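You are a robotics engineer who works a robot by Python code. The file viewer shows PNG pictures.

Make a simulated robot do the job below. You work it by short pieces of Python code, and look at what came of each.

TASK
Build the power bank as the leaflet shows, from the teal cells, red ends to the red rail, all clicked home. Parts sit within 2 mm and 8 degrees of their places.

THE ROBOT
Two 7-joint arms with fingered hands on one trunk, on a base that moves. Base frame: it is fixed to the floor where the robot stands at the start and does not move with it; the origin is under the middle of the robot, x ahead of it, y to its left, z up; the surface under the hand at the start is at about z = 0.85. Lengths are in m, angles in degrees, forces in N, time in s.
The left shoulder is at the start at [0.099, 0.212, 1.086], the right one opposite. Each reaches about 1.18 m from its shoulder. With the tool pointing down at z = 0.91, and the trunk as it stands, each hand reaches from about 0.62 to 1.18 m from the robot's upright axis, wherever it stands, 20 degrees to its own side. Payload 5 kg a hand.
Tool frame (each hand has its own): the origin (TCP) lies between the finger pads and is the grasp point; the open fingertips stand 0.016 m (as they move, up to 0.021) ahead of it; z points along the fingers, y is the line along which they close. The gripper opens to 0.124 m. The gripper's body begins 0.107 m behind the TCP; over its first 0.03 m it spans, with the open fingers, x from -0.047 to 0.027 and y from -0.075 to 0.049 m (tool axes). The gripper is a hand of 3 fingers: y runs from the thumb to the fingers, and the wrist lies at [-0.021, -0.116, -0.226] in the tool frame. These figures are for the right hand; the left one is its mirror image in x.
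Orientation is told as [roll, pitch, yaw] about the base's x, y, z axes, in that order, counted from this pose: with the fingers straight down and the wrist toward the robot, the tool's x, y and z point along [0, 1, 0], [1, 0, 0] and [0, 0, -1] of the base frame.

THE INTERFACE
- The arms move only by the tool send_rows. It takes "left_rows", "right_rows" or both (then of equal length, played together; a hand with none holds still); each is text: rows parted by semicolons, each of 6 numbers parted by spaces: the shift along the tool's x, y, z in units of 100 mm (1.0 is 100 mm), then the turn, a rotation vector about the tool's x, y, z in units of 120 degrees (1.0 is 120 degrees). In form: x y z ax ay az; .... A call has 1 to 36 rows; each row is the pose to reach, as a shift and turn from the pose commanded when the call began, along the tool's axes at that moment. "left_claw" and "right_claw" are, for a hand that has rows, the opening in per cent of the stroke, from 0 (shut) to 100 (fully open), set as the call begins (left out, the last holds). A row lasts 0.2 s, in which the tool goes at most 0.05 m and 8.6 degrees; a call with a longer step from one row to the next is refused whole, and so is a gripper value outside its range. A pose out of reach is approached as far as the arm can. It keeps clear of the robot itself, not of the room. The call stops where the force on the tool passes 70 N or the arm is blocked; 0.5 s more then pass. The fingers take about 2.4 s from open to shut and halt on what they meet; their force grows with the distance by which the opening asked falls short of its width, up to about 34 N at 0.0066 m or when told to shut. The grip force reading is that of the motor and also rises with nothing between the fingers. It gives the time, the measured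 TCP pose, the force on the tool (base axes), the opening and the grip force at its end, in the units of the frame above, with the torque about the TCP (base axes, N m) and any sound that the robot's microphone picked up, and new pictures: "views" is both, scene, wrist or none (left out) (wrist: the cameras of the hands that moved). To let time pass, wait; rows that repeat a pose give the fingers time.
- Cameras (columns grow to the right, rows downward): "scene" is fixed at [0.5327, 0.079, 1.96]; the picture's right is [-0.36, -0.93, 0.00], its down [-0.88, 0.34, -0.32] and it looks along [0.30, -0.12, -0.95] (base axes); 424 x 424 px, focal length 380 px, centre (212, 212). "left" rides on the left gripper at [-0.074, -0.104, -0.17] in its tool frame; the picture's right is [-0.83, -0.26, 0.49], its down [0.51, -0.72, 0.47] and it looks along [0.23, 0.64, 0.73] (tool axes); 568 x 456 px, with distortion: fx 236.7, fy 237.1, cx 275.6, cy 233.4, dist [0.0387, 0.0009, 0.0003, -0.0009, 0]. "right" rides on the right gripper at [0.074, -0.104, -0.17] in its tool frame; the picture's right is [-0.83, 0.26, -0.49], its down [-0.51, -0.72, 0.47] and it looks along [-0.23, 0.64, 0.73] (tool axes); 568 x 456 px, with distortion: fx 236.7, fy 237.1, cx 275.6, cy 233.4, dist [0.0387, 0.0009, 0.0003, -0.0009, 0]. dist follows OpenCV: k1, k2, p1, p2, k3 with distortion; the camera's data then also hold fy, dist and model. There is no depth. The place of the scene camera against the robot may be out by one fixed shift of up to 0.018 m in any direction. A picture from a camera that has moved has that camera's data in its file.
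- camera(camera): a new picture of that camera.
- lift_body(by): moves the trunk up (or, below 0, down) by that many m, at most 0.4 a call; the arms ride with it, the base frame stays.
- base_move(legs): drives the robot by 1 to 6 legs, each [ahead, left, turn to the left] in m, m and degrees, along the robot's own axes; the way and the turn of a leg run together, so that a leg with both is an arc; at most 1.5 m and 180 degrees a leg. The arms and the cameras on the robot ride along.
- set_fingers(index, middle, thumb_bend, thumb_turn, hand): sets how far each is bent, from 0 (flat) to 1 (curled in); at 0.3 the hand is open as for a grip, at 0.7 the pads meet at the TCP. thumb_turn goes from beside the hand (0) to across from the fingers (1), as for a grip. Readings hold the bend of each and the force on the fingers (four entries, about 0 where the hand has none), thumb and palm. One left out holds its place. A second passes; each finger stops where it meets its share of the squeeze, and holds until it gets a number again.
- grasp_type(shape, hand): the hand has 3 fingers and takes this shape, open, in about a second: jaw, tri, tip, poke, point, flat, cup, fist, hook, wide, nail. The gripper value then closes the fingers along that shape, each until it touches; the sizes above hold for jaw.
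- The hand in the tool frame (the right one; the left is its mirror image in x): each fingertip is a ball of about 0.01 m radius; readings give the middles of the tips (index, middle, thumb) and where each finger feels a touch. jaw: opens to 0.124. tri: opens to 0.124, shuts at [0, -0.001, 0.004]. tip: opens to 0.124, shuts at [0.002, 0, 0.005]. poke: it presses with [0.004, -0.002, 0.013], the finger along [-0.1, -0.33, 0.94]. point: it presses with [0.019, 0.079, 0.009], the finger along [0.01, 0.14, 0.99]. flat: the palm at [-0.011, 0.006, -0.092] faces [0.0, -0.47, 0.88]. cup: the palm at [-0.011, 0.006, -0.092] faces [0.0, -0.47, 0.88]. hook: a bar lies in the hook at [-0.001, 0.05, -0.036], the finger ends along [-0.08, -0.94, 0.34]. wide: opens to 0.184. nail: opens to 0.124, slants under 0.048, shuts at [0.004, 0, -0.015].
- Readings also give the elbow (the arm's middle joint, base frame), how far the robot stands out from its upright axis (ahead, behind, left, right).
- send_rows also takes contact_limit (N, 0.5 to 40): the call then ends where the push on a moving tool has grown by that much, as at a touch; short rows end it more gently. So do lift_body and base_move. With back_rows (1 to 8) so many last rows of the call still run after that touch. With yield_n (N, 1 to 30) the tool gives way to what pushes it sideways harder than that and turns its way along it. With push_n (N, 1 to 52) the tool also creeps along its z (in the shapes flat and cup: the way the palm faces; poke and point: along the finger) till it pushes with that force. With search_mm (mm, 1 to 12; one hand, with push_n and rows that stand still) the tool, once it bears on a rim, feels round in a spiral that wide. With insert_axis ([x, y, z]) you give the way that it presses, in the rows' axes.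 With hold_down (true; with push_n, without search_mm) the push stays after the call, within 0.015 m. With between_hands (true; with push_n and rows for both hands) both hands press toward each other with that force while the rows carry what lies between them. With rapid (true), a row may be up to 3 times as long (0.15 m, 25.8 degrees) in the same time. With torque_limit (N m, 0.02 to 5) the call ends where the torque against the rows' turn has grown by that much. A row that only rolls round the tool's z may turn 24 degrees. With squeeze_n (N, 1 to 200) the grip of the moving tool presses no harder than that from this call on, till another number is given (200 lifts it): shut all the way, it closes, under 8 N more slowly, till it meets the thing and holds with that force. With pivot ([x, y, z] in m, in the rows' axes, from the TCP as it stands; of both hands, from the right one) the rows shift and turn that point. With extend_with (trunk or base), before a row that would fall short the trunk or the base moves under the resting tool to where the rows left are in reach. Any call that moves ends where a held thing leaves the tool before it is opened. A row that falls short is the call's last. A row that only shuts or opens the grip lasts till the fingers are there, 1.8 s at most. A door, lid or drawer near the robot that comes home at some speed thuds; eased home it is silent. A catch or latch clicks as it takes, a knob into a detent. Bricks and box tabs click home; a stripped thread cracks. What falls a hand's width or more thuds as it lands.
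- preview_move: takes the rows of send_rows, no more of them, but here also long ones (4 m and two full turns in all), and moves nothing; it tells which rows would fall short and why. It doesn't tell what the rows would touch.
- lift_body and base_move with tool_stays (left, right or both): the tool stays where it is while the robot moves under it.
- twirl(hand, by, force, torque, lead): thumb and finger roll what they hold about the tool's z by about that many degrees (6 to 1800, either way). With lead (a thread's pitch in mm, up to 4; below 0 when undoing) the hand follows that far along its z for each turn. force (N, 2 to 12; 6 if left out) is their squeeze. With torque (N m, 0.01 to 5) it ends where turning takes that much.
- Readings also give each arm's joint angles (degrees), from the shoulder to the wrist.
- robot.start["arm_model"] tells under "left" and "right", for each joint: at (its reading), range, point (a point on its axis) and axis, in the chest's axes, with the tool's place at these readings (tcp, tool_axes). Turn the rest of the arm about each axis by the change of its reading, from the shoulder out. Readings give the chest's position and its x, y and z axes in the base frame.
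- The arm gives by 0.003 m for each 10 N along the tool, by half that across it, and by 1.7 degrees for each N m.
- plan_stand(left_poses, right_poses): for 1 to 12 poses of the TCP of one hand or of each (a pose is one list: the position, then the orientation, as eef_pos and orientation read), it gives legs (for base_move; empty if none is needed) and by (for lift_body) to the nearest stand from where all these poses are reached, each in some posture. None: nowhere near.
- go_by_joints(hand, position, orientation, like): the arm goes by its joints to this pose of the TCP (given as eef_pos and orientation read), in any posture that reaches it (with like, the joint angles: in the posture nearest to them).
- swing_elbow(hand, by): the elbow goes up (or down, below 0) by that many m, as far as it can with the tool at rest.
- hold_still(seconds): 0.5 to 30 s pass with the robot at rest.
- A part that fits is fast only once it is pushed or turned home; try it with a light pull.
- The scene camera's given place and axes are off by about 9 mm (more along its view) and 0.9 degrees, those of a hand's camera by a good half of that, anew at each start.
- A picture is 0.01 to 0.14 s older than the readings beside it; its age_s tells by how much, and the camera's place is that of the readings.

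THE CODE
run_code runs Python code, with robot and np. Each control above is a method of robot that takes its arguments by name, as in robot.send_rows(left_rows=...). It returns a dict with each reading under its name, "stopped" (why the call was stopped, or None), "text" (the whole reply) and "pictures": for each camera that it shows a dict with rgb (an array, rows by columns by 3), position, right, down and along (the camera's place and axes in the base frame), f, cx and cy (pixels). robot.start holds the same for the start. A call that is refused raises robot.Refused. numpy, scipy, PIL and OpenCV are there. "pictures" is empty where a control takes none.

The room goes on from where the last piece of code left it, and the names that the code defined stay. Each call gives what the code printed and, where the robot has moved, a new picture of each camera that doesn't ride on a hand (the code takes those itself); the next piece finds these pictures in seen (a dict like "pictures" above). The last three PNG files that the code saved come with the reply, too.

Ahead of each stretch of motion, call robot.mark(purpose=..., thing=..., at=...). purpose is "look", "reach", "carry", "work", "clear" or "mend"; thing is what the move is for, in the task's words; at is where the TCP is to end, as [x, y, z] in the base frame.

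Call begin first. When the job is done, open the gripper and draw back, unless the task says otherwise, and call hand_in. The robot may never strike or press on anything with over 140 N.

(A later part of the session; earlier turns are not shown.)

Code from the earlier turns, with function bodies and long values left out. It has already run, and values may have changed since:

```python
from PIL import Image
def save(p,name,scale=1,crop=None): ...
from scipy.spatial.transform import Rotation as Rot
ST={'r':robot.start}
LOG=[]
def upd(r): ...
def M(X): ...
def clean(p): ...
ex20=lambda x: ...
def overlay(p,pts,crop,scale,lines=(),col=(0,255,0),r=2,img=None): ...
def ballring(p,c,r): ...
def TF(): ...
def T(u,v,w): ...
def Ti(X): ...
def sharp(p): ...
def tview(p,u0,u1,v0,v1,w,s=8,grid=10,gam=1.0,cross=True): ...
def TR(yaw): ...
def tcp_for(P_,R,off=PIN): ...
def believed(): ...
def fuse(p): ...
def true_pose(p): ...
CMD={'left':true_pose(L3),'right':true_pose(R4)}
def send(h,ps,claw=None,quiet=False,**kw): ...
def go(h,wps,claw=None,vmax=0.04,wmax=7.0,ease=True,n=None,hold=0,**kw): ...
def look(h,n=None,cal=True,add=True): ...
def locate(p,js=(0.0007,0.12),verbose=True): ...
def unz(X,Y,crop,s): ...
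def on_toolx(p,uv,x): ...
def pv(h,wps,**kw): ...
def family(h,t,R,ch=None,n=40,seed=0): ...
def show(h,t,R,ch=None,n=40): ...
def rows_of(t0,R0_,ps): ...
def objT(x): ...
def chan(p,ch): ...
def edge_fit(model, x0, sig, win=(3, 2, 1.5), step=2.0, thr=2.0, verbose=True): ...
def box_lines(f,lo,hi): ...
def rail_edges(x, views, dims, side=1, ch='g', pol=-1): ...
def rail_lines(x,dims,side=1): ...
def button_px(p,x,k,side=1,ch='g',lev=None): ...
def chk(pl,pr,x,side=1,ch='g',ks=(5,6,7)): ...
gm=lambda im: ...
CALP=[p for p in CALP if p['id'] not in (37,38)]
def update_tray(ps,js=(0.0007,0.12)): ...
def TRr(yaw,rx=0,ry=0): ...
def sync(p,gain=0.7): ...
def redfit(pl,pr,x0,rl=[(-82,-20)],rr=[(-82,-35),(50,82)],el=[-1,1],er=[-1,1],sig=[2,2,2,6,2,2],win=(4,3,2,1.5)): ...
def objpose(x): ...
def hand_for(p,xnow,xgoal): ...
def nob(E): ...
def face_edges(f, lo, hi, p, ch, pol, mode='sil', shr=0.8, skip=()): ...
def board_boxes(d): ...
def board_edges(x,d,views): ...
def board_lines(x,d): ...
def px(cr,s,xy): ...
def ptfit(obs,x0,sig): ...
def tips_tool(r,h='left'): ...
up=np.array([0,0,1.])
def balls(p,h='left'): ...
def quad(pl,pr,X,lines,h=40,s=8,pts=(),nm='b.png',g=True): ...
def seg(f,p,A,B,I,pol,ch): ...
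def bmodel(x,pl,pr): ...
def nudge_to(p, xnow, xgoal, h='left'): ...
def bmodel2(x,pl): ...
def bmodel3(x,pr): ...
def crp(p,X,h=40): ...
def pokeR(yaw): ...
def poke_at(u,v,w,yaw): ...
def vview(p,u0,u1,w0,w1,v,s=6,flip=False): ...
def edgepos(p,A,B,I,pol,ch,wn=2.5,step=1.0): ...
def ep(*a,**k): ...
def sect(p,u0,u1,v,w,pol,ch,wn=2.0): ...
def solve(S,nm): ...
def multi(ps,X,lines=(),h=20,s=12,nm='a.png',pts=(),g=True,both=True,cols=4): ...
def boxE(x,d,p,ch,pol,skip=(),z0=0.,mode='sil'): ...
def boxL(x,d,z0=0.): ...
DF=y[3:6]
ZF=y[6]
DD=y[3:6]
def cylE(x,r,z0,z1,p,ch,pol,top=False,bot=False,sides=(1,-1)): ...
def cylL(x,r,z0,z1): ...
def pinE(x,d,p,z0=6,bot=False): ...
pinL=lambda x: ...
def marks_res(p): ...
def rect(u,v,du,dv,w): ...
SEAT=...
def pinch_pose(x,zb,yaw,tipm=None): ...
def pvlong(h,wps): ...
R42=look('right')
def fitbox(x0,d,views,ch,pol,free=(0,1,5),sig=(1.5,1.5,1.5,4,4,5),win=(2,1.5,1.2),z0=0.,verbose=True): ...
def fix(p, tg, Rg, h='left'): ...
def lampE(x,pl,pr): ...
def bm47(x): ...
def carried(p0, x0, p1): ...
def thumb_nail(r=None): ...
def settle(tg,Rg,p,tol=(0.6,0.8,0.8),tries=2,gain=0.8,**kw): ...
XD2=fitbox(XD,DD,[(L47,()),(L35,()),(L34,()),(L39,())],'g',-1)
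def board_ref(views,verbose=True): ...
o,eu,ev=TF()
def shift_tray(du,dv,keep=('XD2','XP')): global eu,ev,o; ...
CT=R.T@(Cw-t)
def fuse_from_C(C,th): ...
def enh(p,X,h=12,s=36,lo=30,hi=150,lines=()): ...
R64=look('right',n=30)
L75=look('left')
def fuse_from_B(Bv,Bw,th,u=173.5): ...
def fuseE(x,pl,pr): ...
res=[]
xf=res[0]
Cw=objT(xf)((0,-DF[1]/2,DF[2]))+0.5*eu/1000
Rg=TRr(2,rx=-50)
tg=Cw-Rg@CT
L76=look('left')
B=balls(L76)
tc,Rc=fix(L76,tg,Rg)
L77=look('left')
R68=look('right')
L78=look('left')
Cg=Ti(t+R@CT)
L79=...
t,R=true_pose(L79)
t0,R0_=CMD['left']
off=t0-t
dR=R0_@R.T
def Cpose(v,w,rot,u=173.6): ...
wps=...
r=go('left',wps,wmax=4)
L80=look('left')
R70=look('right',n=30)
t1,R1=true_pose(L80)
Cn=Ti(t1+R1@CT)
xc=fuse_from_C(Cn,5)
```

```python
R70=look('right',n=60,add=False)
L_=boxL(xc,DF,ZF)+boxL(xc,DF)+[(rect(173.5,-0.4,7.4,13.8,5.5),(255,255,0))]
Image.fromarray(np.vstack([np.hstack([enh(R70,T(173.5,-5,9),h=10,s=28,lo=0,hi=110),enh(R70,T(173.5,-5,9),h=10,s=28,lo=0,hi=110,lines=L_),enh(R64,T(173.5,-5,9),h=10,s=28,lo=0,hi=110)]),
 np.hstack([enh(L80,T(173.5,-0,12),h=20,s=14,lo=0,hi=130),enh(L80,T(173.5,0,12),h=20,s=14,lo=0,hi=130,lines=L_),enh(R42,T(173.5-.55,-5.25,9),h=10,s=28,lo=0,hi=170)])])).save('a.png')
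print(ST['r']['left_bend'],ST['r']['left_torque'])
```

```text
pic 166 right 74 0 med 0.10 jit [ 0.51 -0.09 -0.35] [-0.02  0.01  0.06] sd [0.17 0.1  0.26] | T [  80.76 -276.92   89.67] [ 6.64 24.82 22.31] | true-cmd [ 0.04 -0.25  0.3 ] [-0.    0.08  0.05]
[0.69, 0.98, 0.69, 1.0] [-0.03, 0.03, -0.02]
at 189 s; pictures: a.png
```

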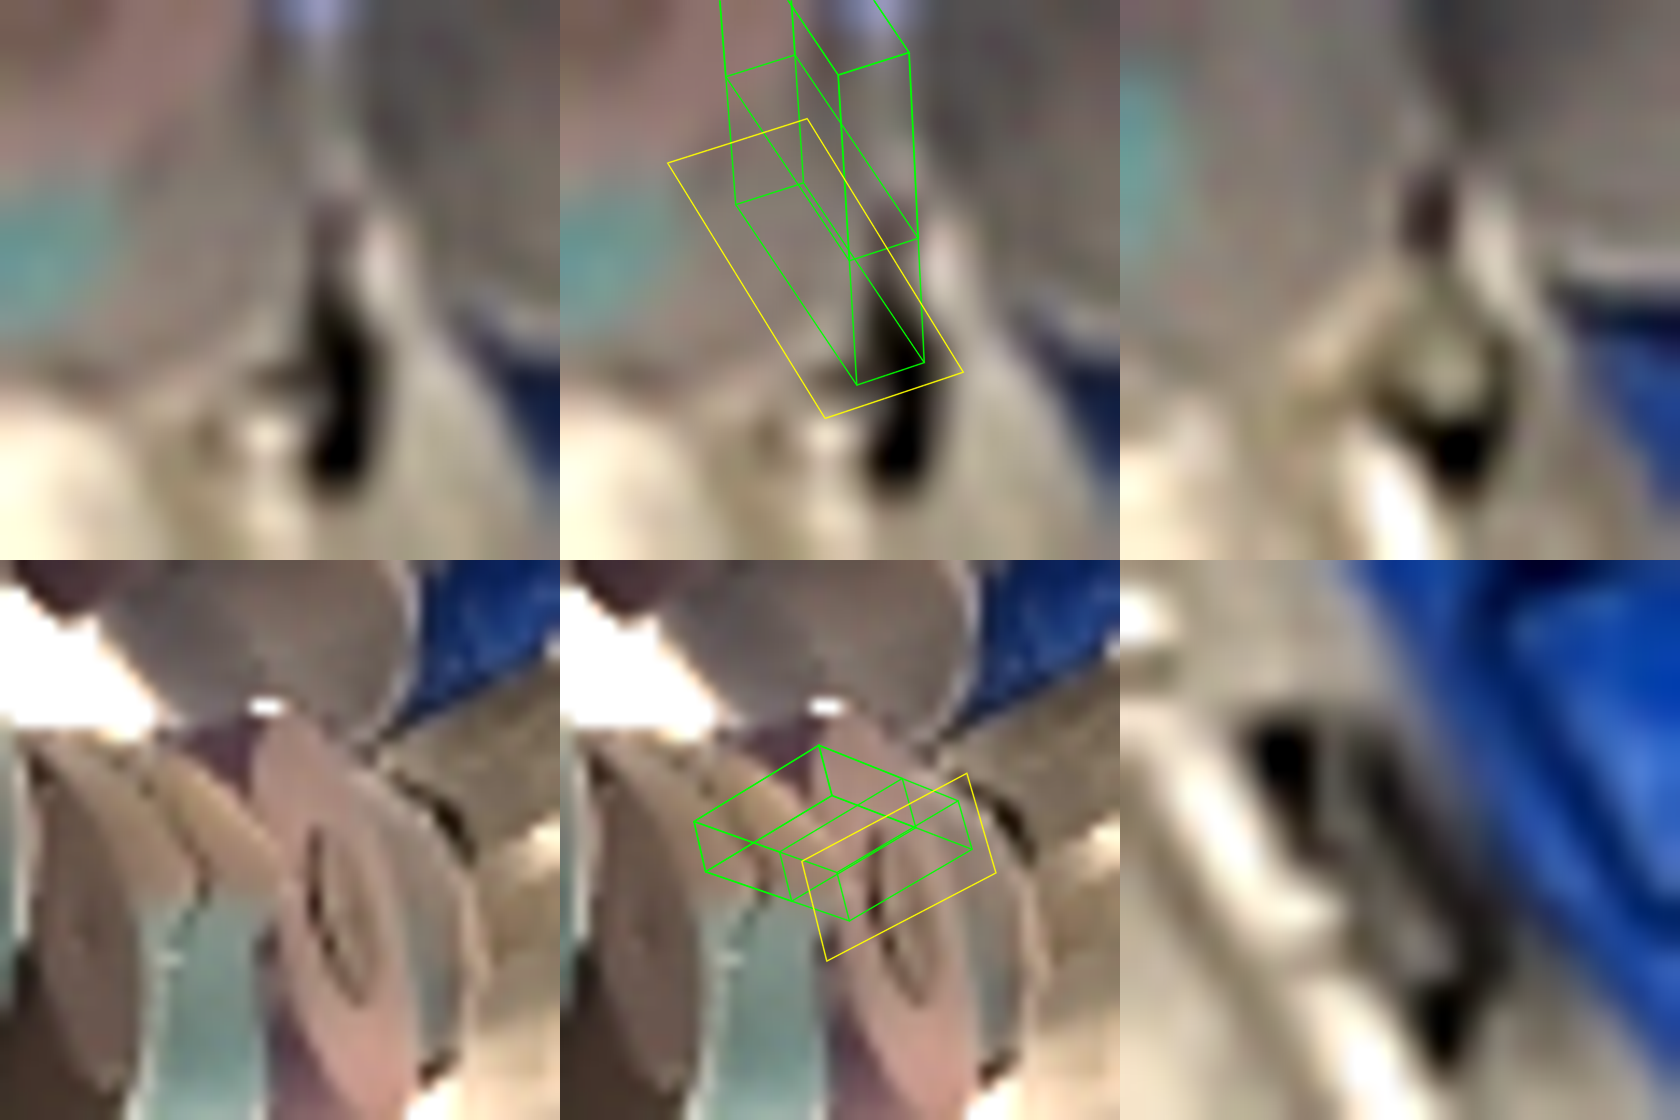

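```python
save(L80,'a.png',2)
multi([L80,R70],T(173.5,-0.4,8),boxL(SEAT['fuse'],DF),h=24,s=12,nm='b.png')
Image.fromarray(seen['scene']['rgb']).resize((848,848),Image.BICUBIC).save('c.png')
```

```text
at 189 s; pictures: a.png, b.png, c.png
```

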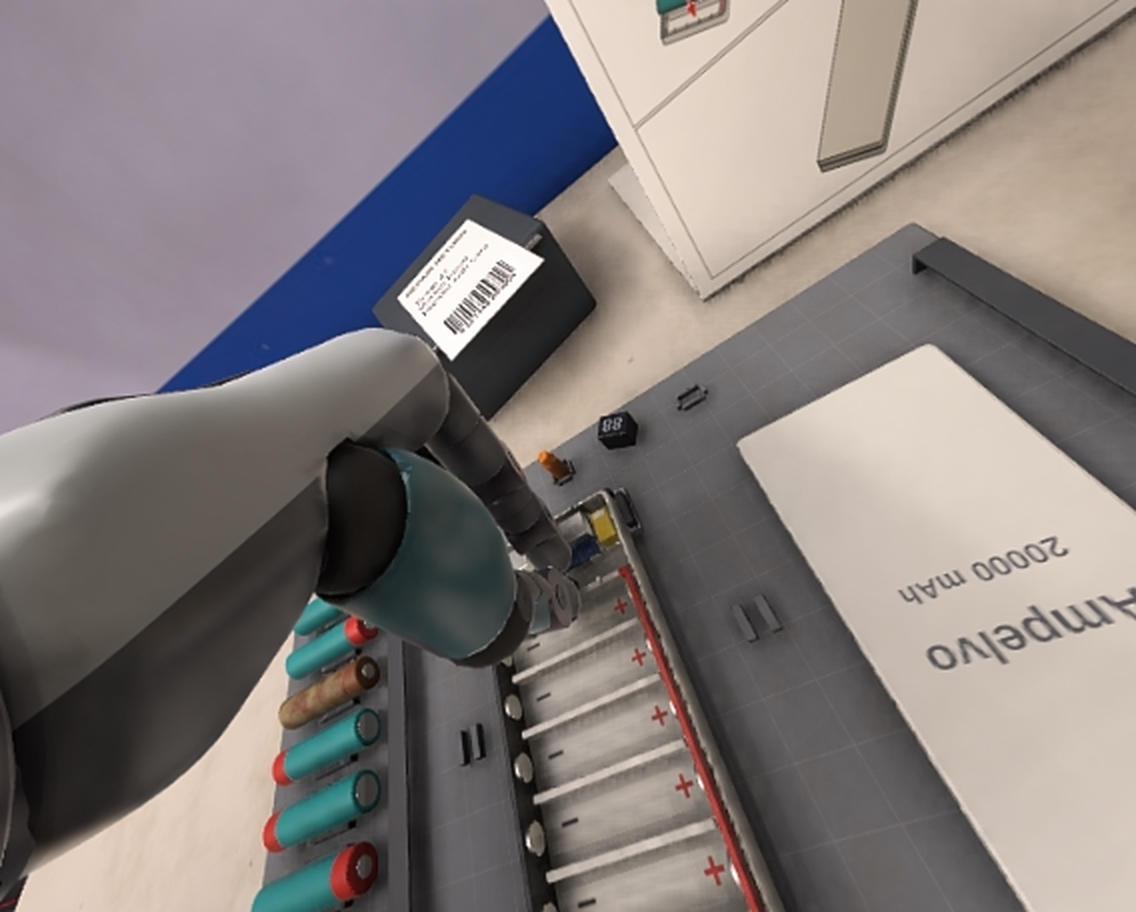

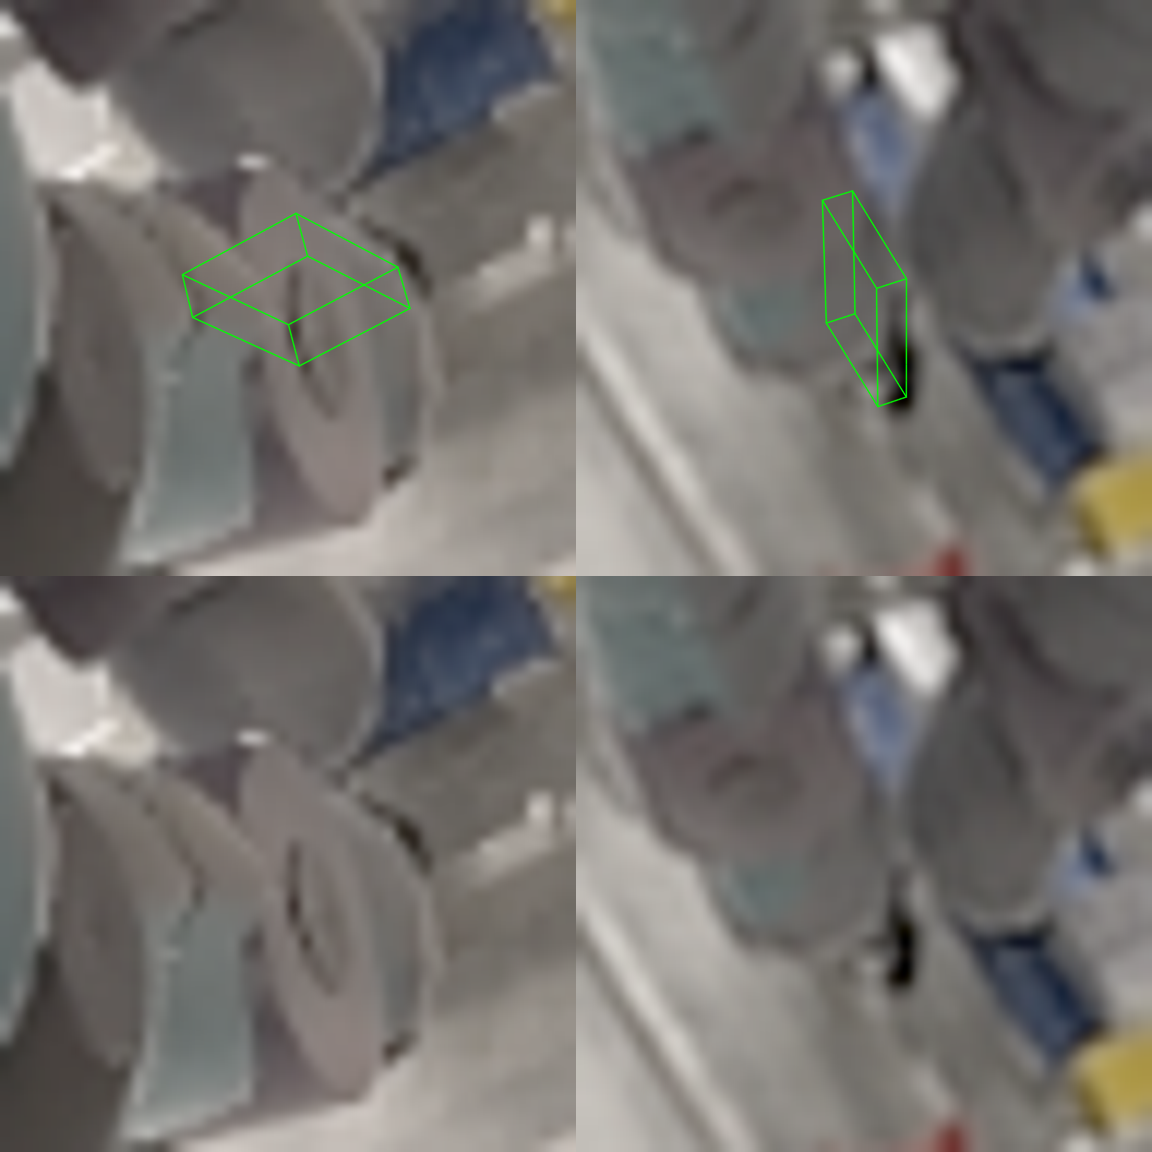

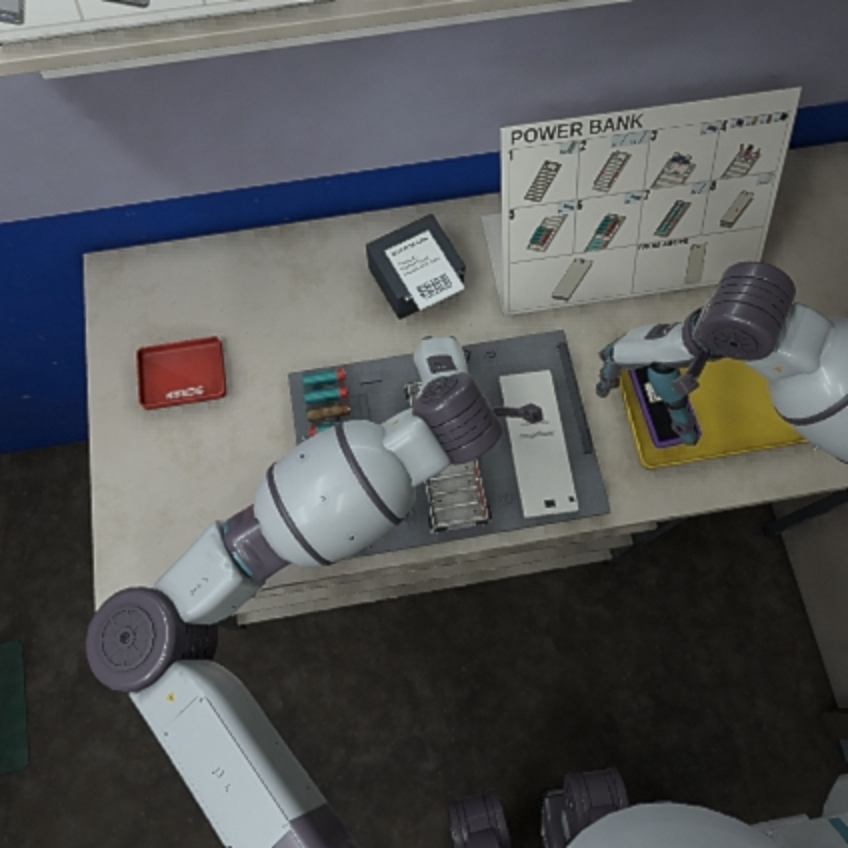

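```python
t0,R0_=CMD['left']
robot.mark(purpose='clear',thing='purple fuse',at=list(np.round(T(173.5,-0.4,44),4)))
go('left',[(t0,R0_)],claw=9,n=1,hold=1)
R71=look('right')
go('left',[(t0+up*0.016,R0_,0.006),(T(172.5,-2,46),TR(-88))],wmax=8)
L81=look('left'); R72=look('right')
multi([L81,R71,R72],T(173.5,-0.4,8),boxL(SEAT['fuse'],DF),h=20,s=12,nm='b.png')
```

```text
t 190.5 stop: None | left T [175.4  -2.8  24.3] z 0.8919 [3.1, 0.0, -8.3] F [1.3, 0.3, -0.9] open 0.0102 g 0.1 [0.1, 0.0, 0.1, 0.0, 0.1, 0.0]
   > left_mean force: [-0.07, -0.31, 0.2]
   > right_mean force: [-0.08, 0.12, 0.14]
pic 167 right 70 0 med 0.09 jit [ 0.41 -0.07 -0.41] [ 0.   -0.02  0.05] sd [0.17 0.1  0.26] | T [  80.87 -277.01   89.46] [ 6.66 24.79 22.3 ] | true-cmd [ 0.16 -0.35  0.09] [0.03 0.06 0.04]
t 194.0 stop: None | left T [172.8  -1.7  45.3] z 0.9129 [-0.2, -0.1, -98.6] F [0.0, -1.0, 0.2] open 0.0102 g 0.0 [0.0, 0.0, 0.1, 0.0, 0.0, 0.0]
pic 168 left 65 7 med 0.08 jit [-0.43  0.21  1.14] [-0.1  -0.04 -0.01] sd [0.07 0.06 0.11] | T [172.45  -2.02  46.37] [ -0.16  -0.19 -98.63] | true-cmd [-0.05 -0.02  0.37] [-0.17  0.19 -0.2 ]
pic 169 right 82 0 med 0.13 jit [ 0.32 -0.05 -0.6 ] [-0.01 -0.    0.  ] sd [0.16 0.09 0.25] | T [  81.09 -277.07   89.01] [ 6.67 24.79 22.33] | true-cmd [ 0.38 -0.4  -0.37] [0.04 0.06 0.06]
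at 194 s; pictures: scene, b.png
```

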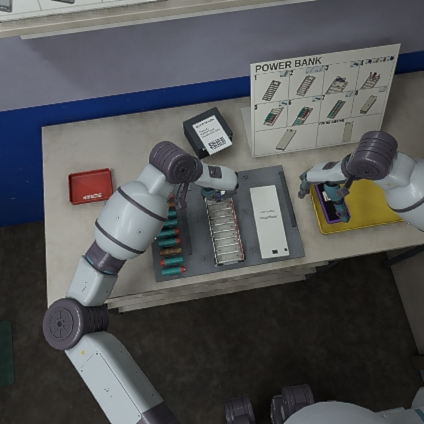

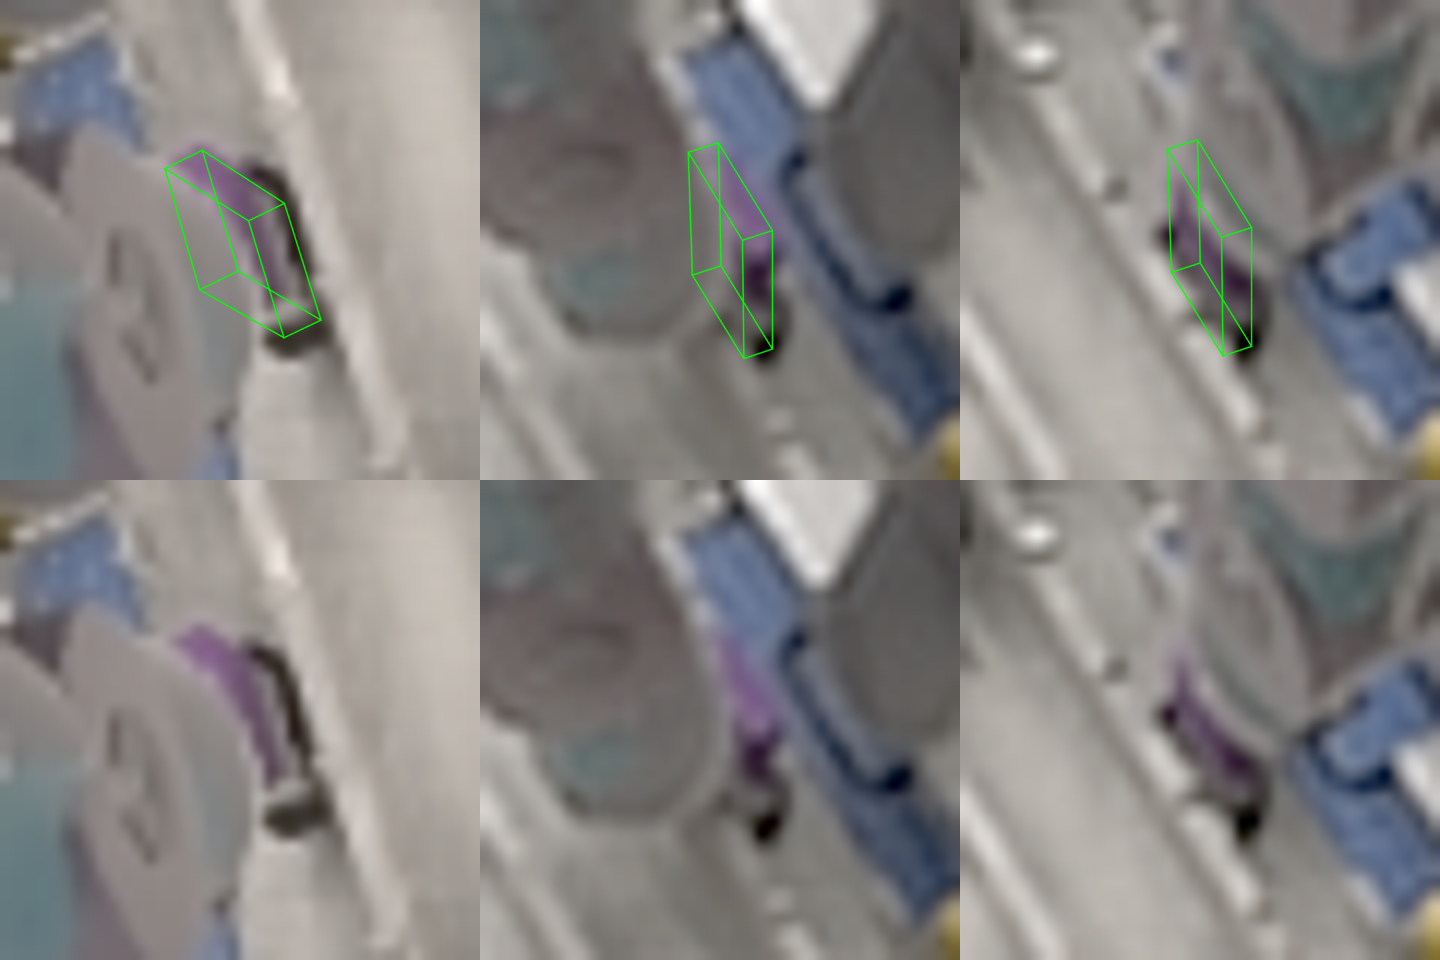

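```python
def mdF(x):
    f=objT(x); a_,b_,h_=DF[0]/2,DF[1]/2,DF[2]; pl=L81; pr=R72
    return [seg(f,pl,(-a_,-b_+1,ZF),(-a_,b_-2,ZF),(0,0,1),1,'pur'),seg(f,pl,(-a_,-b_,ZF+1.5),(-a_,-b_,h_-1),(0,1,0),1,'pur'),
            seg(f,pl,(-a_+.3,-b_,h_),(a_-1,-b_,h_),(0,1,0),1,'pur'),
            seg(f,R71,(-a_+.5,-b_,h_),(a_-.5,-b_,h_),(0,1,0),1,'g'),seg(f,R71,(a_,-b_+1,h_),(a_,b_-3,h_),(-1,0,0),1,'pur'),
            seg(f,pr,(-a_+.5,-b_,ZF),(a_-.5,-b_,ZF),(0,0,1),1,'pur'),seg(f,pr,(-a_,b_,ZF+2),(-a_,b_,h_-3),(1,0,0),1,'pur'),seg(f,pr,(-a_,-b_+1,ZF),(-a_,b_-1,ZF),(0,0,1),1,'pur')]
xF=edge_fit(mdF,SEAT['fuse'],[1,1,2,6,4,3])
multi([L81,R71,R72],T(173.5,-0.4,8),boxL(xF,DF,ZF),h=14,s=17,nm='b.png')
print(Ti(balls(L81)))
```

```text
x [172.4    0.14   0.41   5.51   4.94   3.72] 
sd [0.36 0.49 0.29 2.37 2.28 1.91]
168:4/0.02 168:2/-0.14 168:1/0.20 167:1/-0.45 167:3/-0.71 169:1/0.14 169:1/-0.39 169:4/-0.14
[[170.3536 -18.7094  40.536 ]
 [186.4059   1.3134 102.324 ]
 [172.5324  13.9781  41.4166]]
at 194 s; pictures: b.png
```

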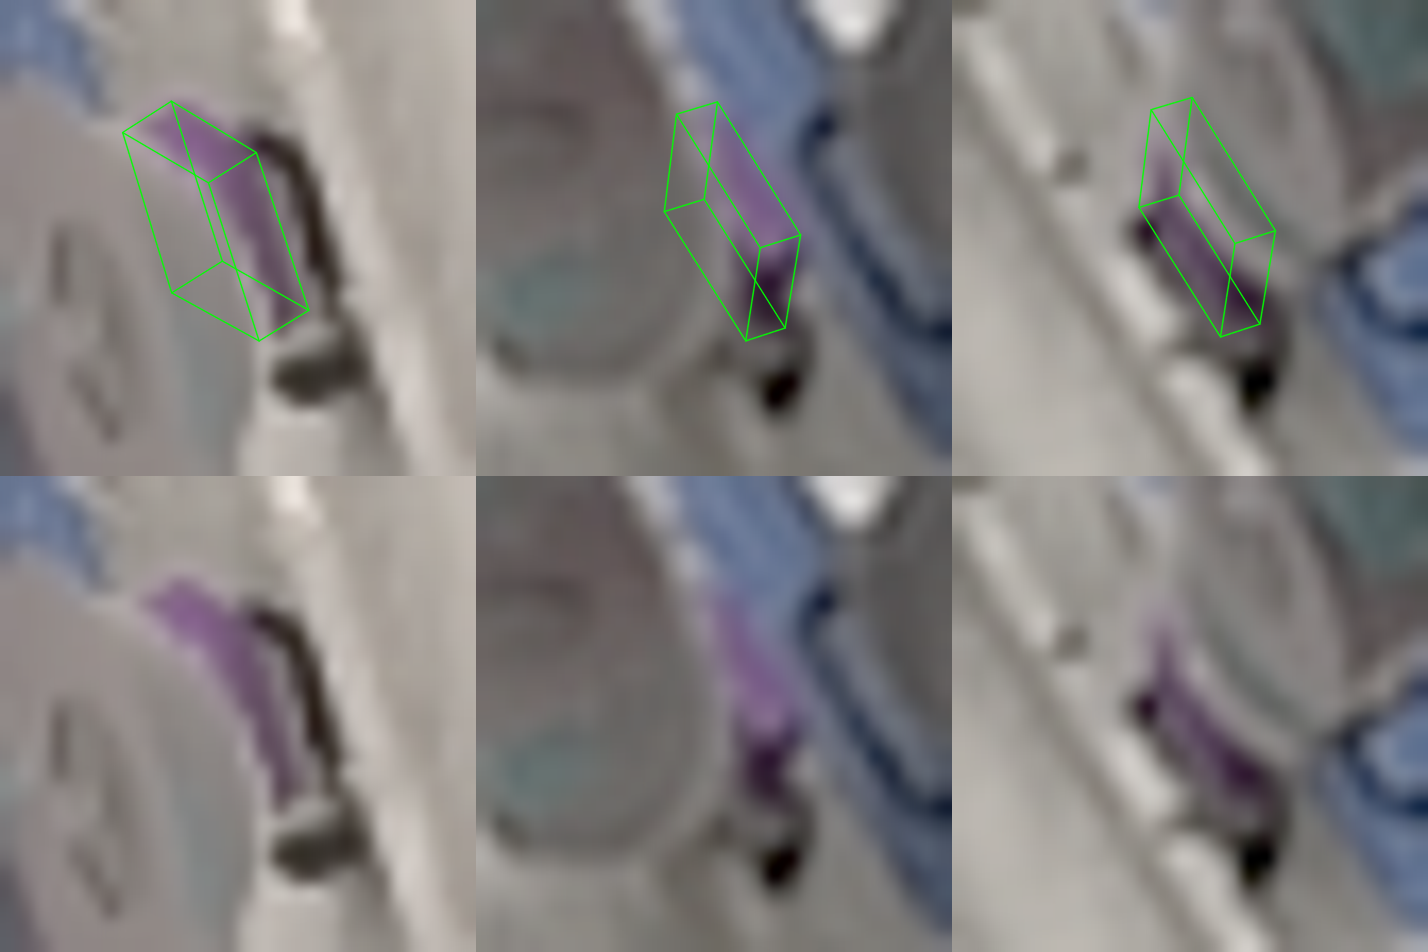

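```python
sync(L81)
robot.mark(purpose='work',thing='purple fuse',at=list(np.round(T(174.5,-0.4,29),4)))
go('left',[(T(174.5,-0.4,33),TR(-87),0.005)],claw=0,squeeze_n=8)
L82=look('left'); print(Ti(balls(L82)), Ti(balls(L82))[[0,2]].mean(0))
```

```text
t 195.3 stop: None | left T [175.   -1.3  32.3] z 0.8999 [-0.3, 0.3, -97.3] F [-0.1, -0.6, -0.5] open 0.0001 g 7.7 [0.0, 0.1, 0.1, 0.1, 0.0, 0.0]
pic 170 left 66 7 med 0.09 jit [0.04 0.92 0.67] [-0.06 -0.07  0.06] sd [0.05 0.05 0.1 ] | T [174.61  -0.3   32.51] [ -0.16   0.26 -97.26] | true-cmd [ 0.11  0.1  -0.49] [0.28 0.13 0.16]
[[172.0236  -8.1294  26.5888]
 [188.2452   2.6728  95.3872]
 [175.4265   8.2787  27.6495]] [173.725    0.0747  27.1192]
at 198 s; pictures: scene
```

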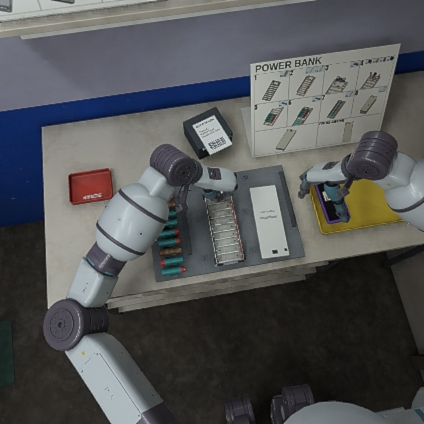

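```python
t0,R0_=CMD['left']
r=send('left',[(t0,R0_)]*6,push_n=6)
L83=look('left'); print(Ti(balls(L83)))
```

```text
t 201.3 stop: None | left T [173.6  -1.1  27.9] z 0.8955 [-0.2, 0.2, -97.2] F [-0.2, -0.1, 5.2] open 0.0001 g 5.2 [0.0, 0.0, 0.0, 0.0, 0.1, 0.0]
   > left_mean force: [-0.12, -0.02, 3.93]
   > right_mean force: [0.13, -0.01, 0.08]
pic 171 left 65 8 med 0.09 jit [0.65 0.62 0.7 ] [-0.04 -0.06 -0.05] sd [0.05 0.05 0.1 ] | T [174.25  -0.42  28.54] [ -0.13   0.17 -97.26] | true-cmd [0.66 0.7  0.64] [-0.04 -0.06 -0.06]
[[170.8008  -7.008   23.1265]
 [187.8595   2.36    88.611 ]
 [176.0326   8.8083  22.0572]]
at 201 s; pictures: scene
```

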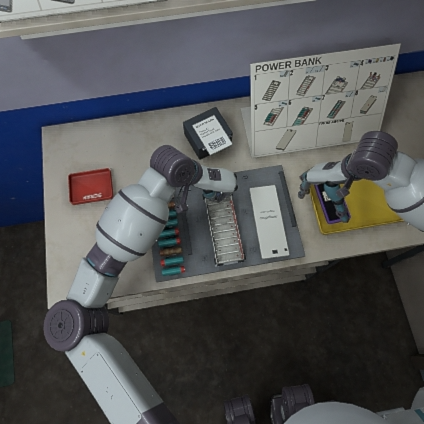

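```python
R73=look('right')
print(ST['r']['text'])
multi([L83,R73],T(173.5,-0.4,12),boxL(SEAT['fuse'],DF),h=26,s=11,nm='b.png',pts=list(balls(L83)[[0,2]]))
for r in LOG:
    if 'left_ft_force' in r and r['left_ft_force'][2]>4: print(r['time_s'],np.round(Ti(r['left_eef_pos']),1),r['left_ft_force'],r['left_finger forces'],r.get('left_shape'),r['left_opening'])
```

```text
pic 172 right 78 0 med 0.12 jit [-0.59  0.06  0.46] [0.01 0.01 0.01] sd [0.17 0.1  0.26] | T [  80.59 -276.91   89.7 ] [ 6.66 24.81 22.32] | true-cmd [-0.12 -0.24  0.32] [0.02 0.07 0.06]
time_s: 201.3
left_eef_pos: [0.9062, -0.0837, 0.8955]
left_orientation: [-0.2, 0.2, -97.2]
left_ft_force: [-0.2, -0.1, 5.2]
left_mean force: [-0.12, -0.02, 3.93]
left_torque: [-0.04, 0.02, 0.03]
left_opening: 0.0001
left_gripper_force: 5.2
left_shape: tip
left_bend: [0.68, 0.95, 0.7, 1.0]
left_finger forces: [0.0, 0.0, 0.0, 0.0, 0.1, 0.0]
left_fingertips: [[-0.0045, 0.0049, 0.0047], [0.0129, -0.0037, -0.0608], [0.0016, -0.0106, 0.0058]]
left_joint angles: [111.0, 36.6, -62.6, 88.9, 100.0, -78.7, -38.3]
left_elbow: [0.6861, 0.3668, 0.9993]
right_eef_pos: [0.7654, -0.3383, 0.9568]
right_orientation: [6.7, 24.8, 22.3]
right_ft_force: [0.5, 0.3, 0.1]
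right_mean force: [0.13, -0.01, 0.08]
right_torque: [0.04, 0.01, 0.04]
right_opening: 0.1236
right_gripper_force: 0.0
right_shape: jaw
right_bend: [0.3, 0.3, 0.3, 0.97]
right_finger forces: [0.1, 0.0, 0.0, 0.0, 0.1, 0.0]
right_fingertips: [[0.0091, 0.0708, 0.0035], [-0.0163, 0.072, 0.0048], [0.0004, -0.0727, 0.0011]]
right_joint angles: [116.1, 49.8, -61.5, 104.0, -90.6, 98.2, -156.6]
right_elbow: [0.4444, -0.6329, 1.0434]
left joints allow a turn about the tool's z of: [130.0, -200.0]
trunk travel left (down, up): [-0.273, 0.29]
robot x, y, heading: [0.1159, -0.0119, -10.5]
stands out: [0.863, 0.298, 0.567, 0.65]
chest position: [0.1995, -0.0245, 1.0982]
chest axes: [[0.7944, -0.1437, -0.5902], [0.178, 0.984, 0.0], [0.5807, -0.105, 0.8073]]
44.6 [78.2 23.2 30.4] [2.2, 1.3, 11.6] [0.3, 12.2, 0.0, 0.0, 0.0, 0.0] jaw 0.0086
46.5 [78.1 23.4 30.1] [2.5, 2.6, 28.8] [1.1, 27.5, 0.1, 0.1, 0.1, 0.0] jaw 0.0085
75.2 [ 76.4 -50.3  28.8] [0.3, 1.8, 21.2] [0.0, 0.0, 0.1, 0.1, 21.4, 0.0] jaw 0.0098
118.4 [199.4  60.8  29.2] [-1.8, -0.1, 14.6] [0.1, 0.0, 0.1, 0.0, 14.6, 0.0] tip 0.0174
140.1 [189.5 -58.1  26.6] [0.0, 1.8, 15.0] [0.0, 0.0, 0.0, 0.0, 15.3, 0.0] tip 0.0191
152.2 [173.3  -1.3  20.9] [1.2, -0.1, 8.2] [15.4, 0.1, 0.1, 0.0, 11.9, 0.1] tip 0.0054
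156.4 [173.2  -0.4  26.2] [-0.2, 2.1, 19.9] [8.1, 0.0, 0.1, 0.0, 12.3, 0.0] tip 0.0003
201.3 [173.6  -1.1  27.9] [-0.2, -0.1, 5.2] [0.0, 0.0, 0.0, 0.0, 0.1, 0.0] tip 0.0001
at 201 s; pictures: b.png
```

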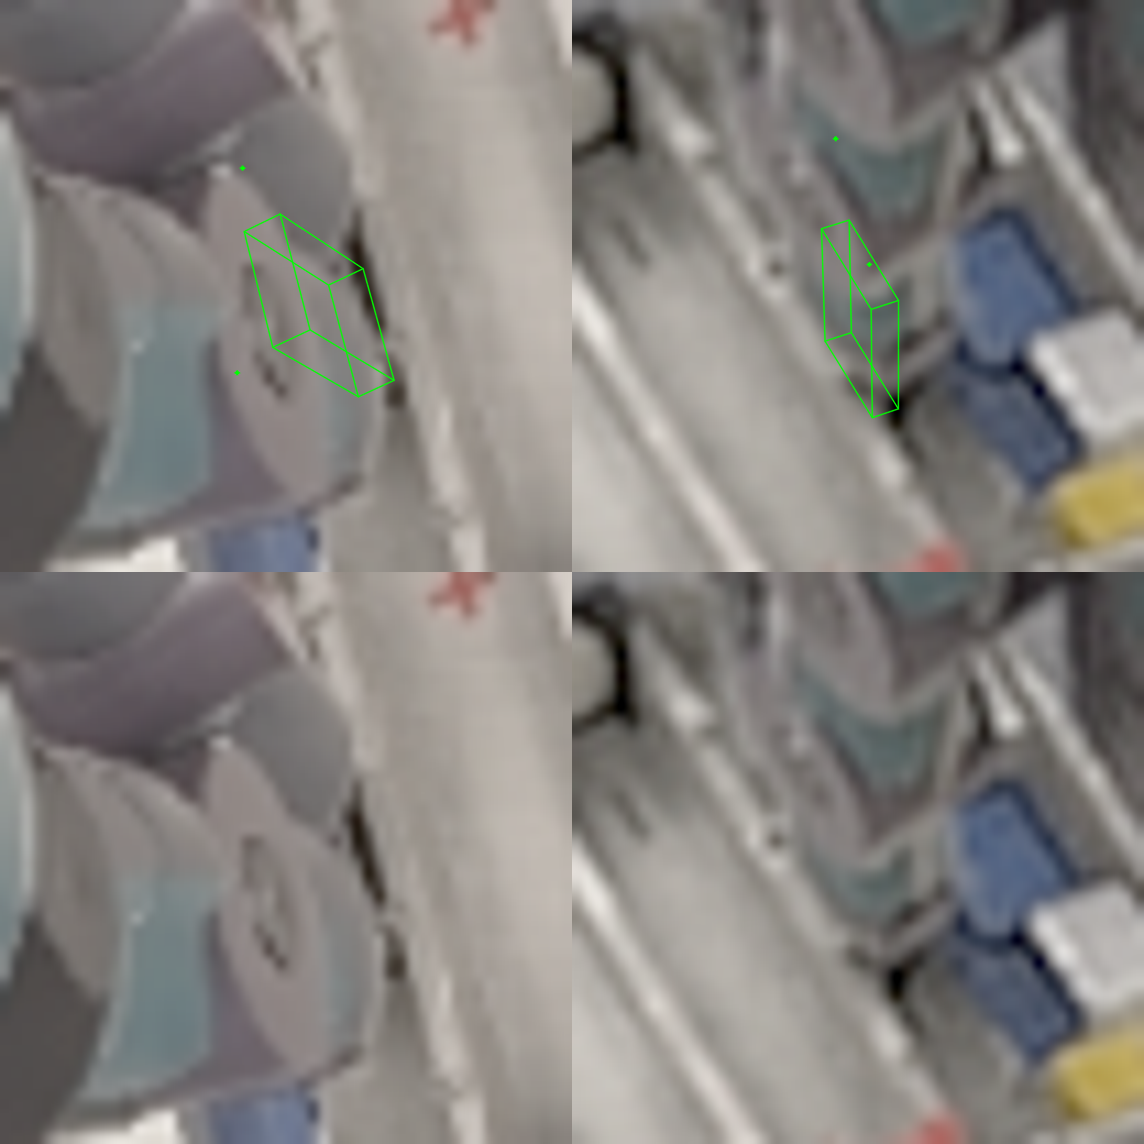

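```python
r=robot.camera(camera='left'); print(r['text'])
```

```text
taken
at 201 s; pictures: none, as the robot has not moved
```

```python
r=upd(robot.hold_still(seconds=0.5)); print('\n'.join(l for l in r['text'].split('\n') if not l.startswith('right')))
```

```text
time_s: 201.8
left_eef_pos: [0.9062, -0.0836, 0.8956]
left_orientation: [-0.2, 0.2, -97.2]
left_ft_force: [-0.2, -0.3, 5.4]
left_mean force: [0.13, 0.58, 5.63]
left_torque: [-0.02, 0.03, -0.01]
left_opening: 0.0001
left_gripper_force: 7.4
left_shape: tip
left_bend: [0.68, 0.96, 0.7, 1.0]
left_finger forces: [0.0, 0.1, 0.0, 0.0, 0.1, 0.1]
left_fingertips: [[-0.0045, 0.0049, 0.0047], [0.0133, -0.0033, -0.0622], [0.0013, -0.0103, 0.0043]]
left_joint angles: [111.0, 36.6, -62.6, 88.9, 100.0, -78.7, -38.3]
left_elbow: [0.6861, 0.3668, 0.9993]
trunk travel left (down, up): [-0.273, 0.29]
robot x, y, heading: [0.1159, -0.0119, -10.5]
stands out: [0.863, 0.298, 0.567, 0.65]
chest position: [0.1995, -0.0244, 1.0982]
chest axes: [[0.7944, -0.1437, -0.5901], [0.178, 0.984, -0.0001], [0.5807, -0.105, 0.8073]]
at 202 s; pictures: scene
```

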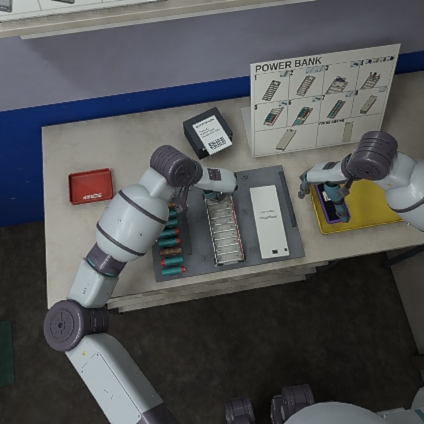

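```python
t0,R0_=CMD['left']
r=send('left',[(t0,R0_)]*6,push_n=18)
L84=look('left'); print(Ti(balls(L84)))
```

```text
t 203.3 stop: None | left T [173.5  -2.3  26.9] z 0.8945 [0.0, 0.1, -97.2] F [-0.2, 1.0, 17.8] open 0.0001 g 5.3 [18.9, 0.0, 0.0, 0.0, 0.0, 0.0]
   > left_mean force: [-0.05, 1.05, 15.25]
   > left_touch: [[-0.0017, 0.0013, 0.0091], -, -]
   > right_mean force: [-0.08, 0.1, -0.23]
pic 173 left 65 7 med 0.09 jit [0.95 0.86 0.87] [-0.09 -0.08  0.  ] sd [0.05 0.05 0.09] | T [174.01  -0.56  27.68] [  0.08   0.04 -97.22] | true-cmd [0.51 1.7  0.78] [-0.07 -0.08 -0.02]
[[171.3324  -6.3173  21.5716]
 [186.9892   2.0204  91.2006]
 [175.9409   7.9623  21.9896]]
at 203 s; pictures: scene
```

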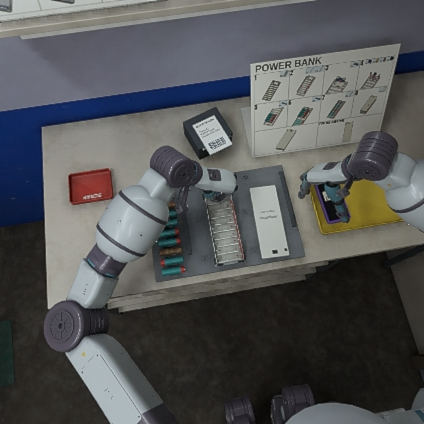

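```python
for r in LOG:
    tx=r.get('text','')
    for l in tx.split('\n'):
        if 'heard' in l or 'sound' in l or 'click' in l or 'snap' in l: print(r.get('time_s'),l)
print(len(LOG))
print([ (p['id'],p['hand']) for p in CALP][-40:])
multi([L80,L81,R72],T(XD2[0],XD2[1],0),boxL(np.r_[XD2[:2],-8,XD2[3:]],DD),h=20,s=12,nm='b.png')
save(L81,'a.png',2)
```

```text
110.8 heard: snap
106
[(131, 'right'), (132, 'left'), (133, 'right'), (134, 'left'), (135, 'left'), (136, 'right'), (137, 'left'), (138, 'right'), (139, 'left'), (140, 'right'), (141, 'left'), (142, 'left'), (143, 'right'), (144, 'left'), (145, 'right'), (146, 'left'), (147, 'right'), (149, 'left'), (150, 'left'), (151, 'right'), (152, 'left'), (153, 'right'), (154, 'left'), (155, 'right'), (157, 'left'), (158, 'right'), (159, 'left'), (160, 'right'), (161, 'left'), (162, 'left'), (163, 'right'), (164, 'left'), (165, 'right'), (167, 'right'), (168, 'left'), (169, 'right'), (170, 'left'), (171, 'left'), (172, 'right'), (173, 'left')]
at 203 s; pictures: b.png, a.png
```

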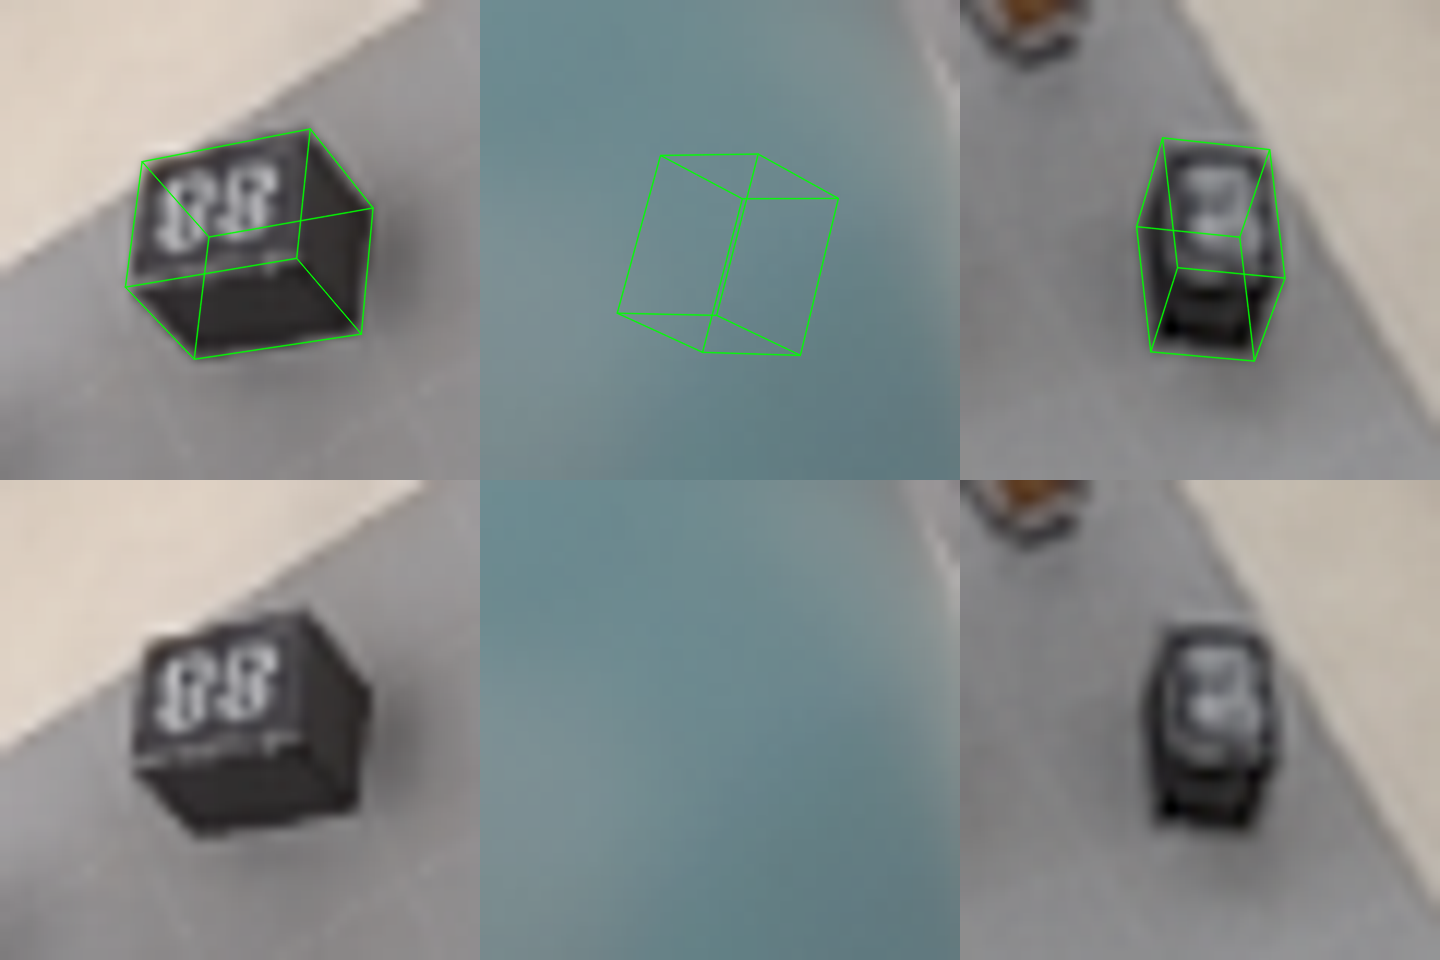

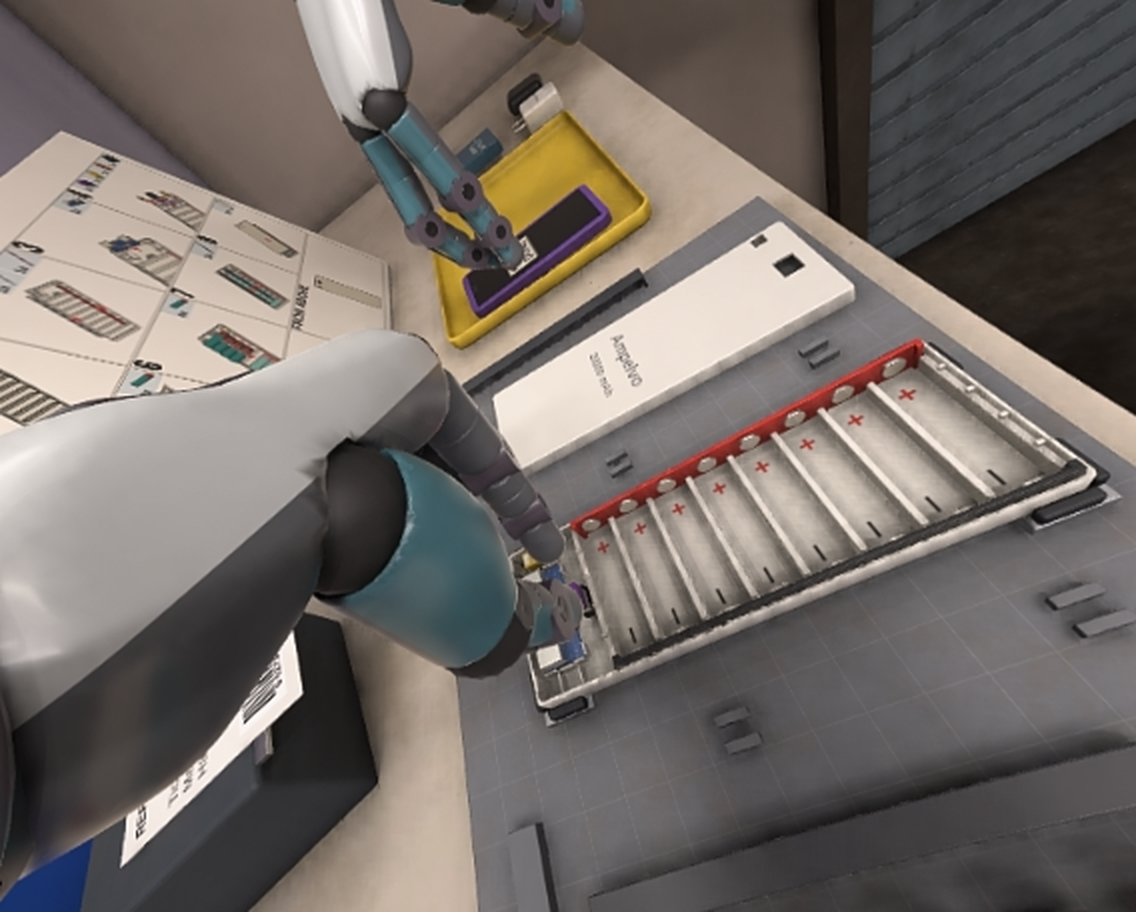

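```python
t0,R0_=CMD['left']; CMD['left']=(t0-up*0.0095,R0_)
XD2[2]=-8
tgD,RgD=pinch_pose(XD2,DD[2]+0.8,XD2[5]-90+3)
print(Ti(tgD))
robot.mark(purpose='reach',thing='display',at=list(np.round(tgD,4)))
go('left',[(t0+up*0.012,R0_,0.012),(T(200,-20,48),TR(-97),0.02),(tgD+up*0.020,RgD,0.025)],claw=None)
L85=look('left'); R74=look('right'); print(Ti(balls(L85)))
multi([L85,R74],T(173.5,-0.4,8),boxL(SEAT['fuse'],DF,ZF),h=16,s=18,nm='b.png')
```

```text
[244.7635 -54.9546  11.997 ]
t 205.1 stop: None | left T [248.1 -52.6  31.4] z 0.899 [0.0, 0.0, -124.4] F [0.5, -0.1, -0.3] open 0.0001 g 8.5 [0.1, 0.0, 0.0, 0.1, 0.0, 0.1]
pic 174 left 8 0 med 0.09 jit [ 0.13  0.34 -0.06] [ 0.01  0.05 -0.03] sd [0.19 0.35 0.48] | T [247.85 -52.48  31.67] [   0.04    0.1  -124.28] | true-cmd [ 3.09  2.47 -0.32] [ 0.06 -0.09 -0.08]
pic 175 right 87 0 med 0.12 jit [-0.2  -0.5   0.41] [ 0.04  0.01 -0.02] sd [0.15 0.09 0.23] | T [  80.86 -277.01   89.3 ] [ 6.64 24.76 22.3 ] | true-cmd [ 0.15 -0.35 -0.08] [0.02 0.02 0.04]
[[241.8985 -58.0412  26.7573]
 [261.6674 -56.5126  87.7847]
 [253.1264 -45.5116  26.4883]]
at 213 s; pictures: scene, b.png
```

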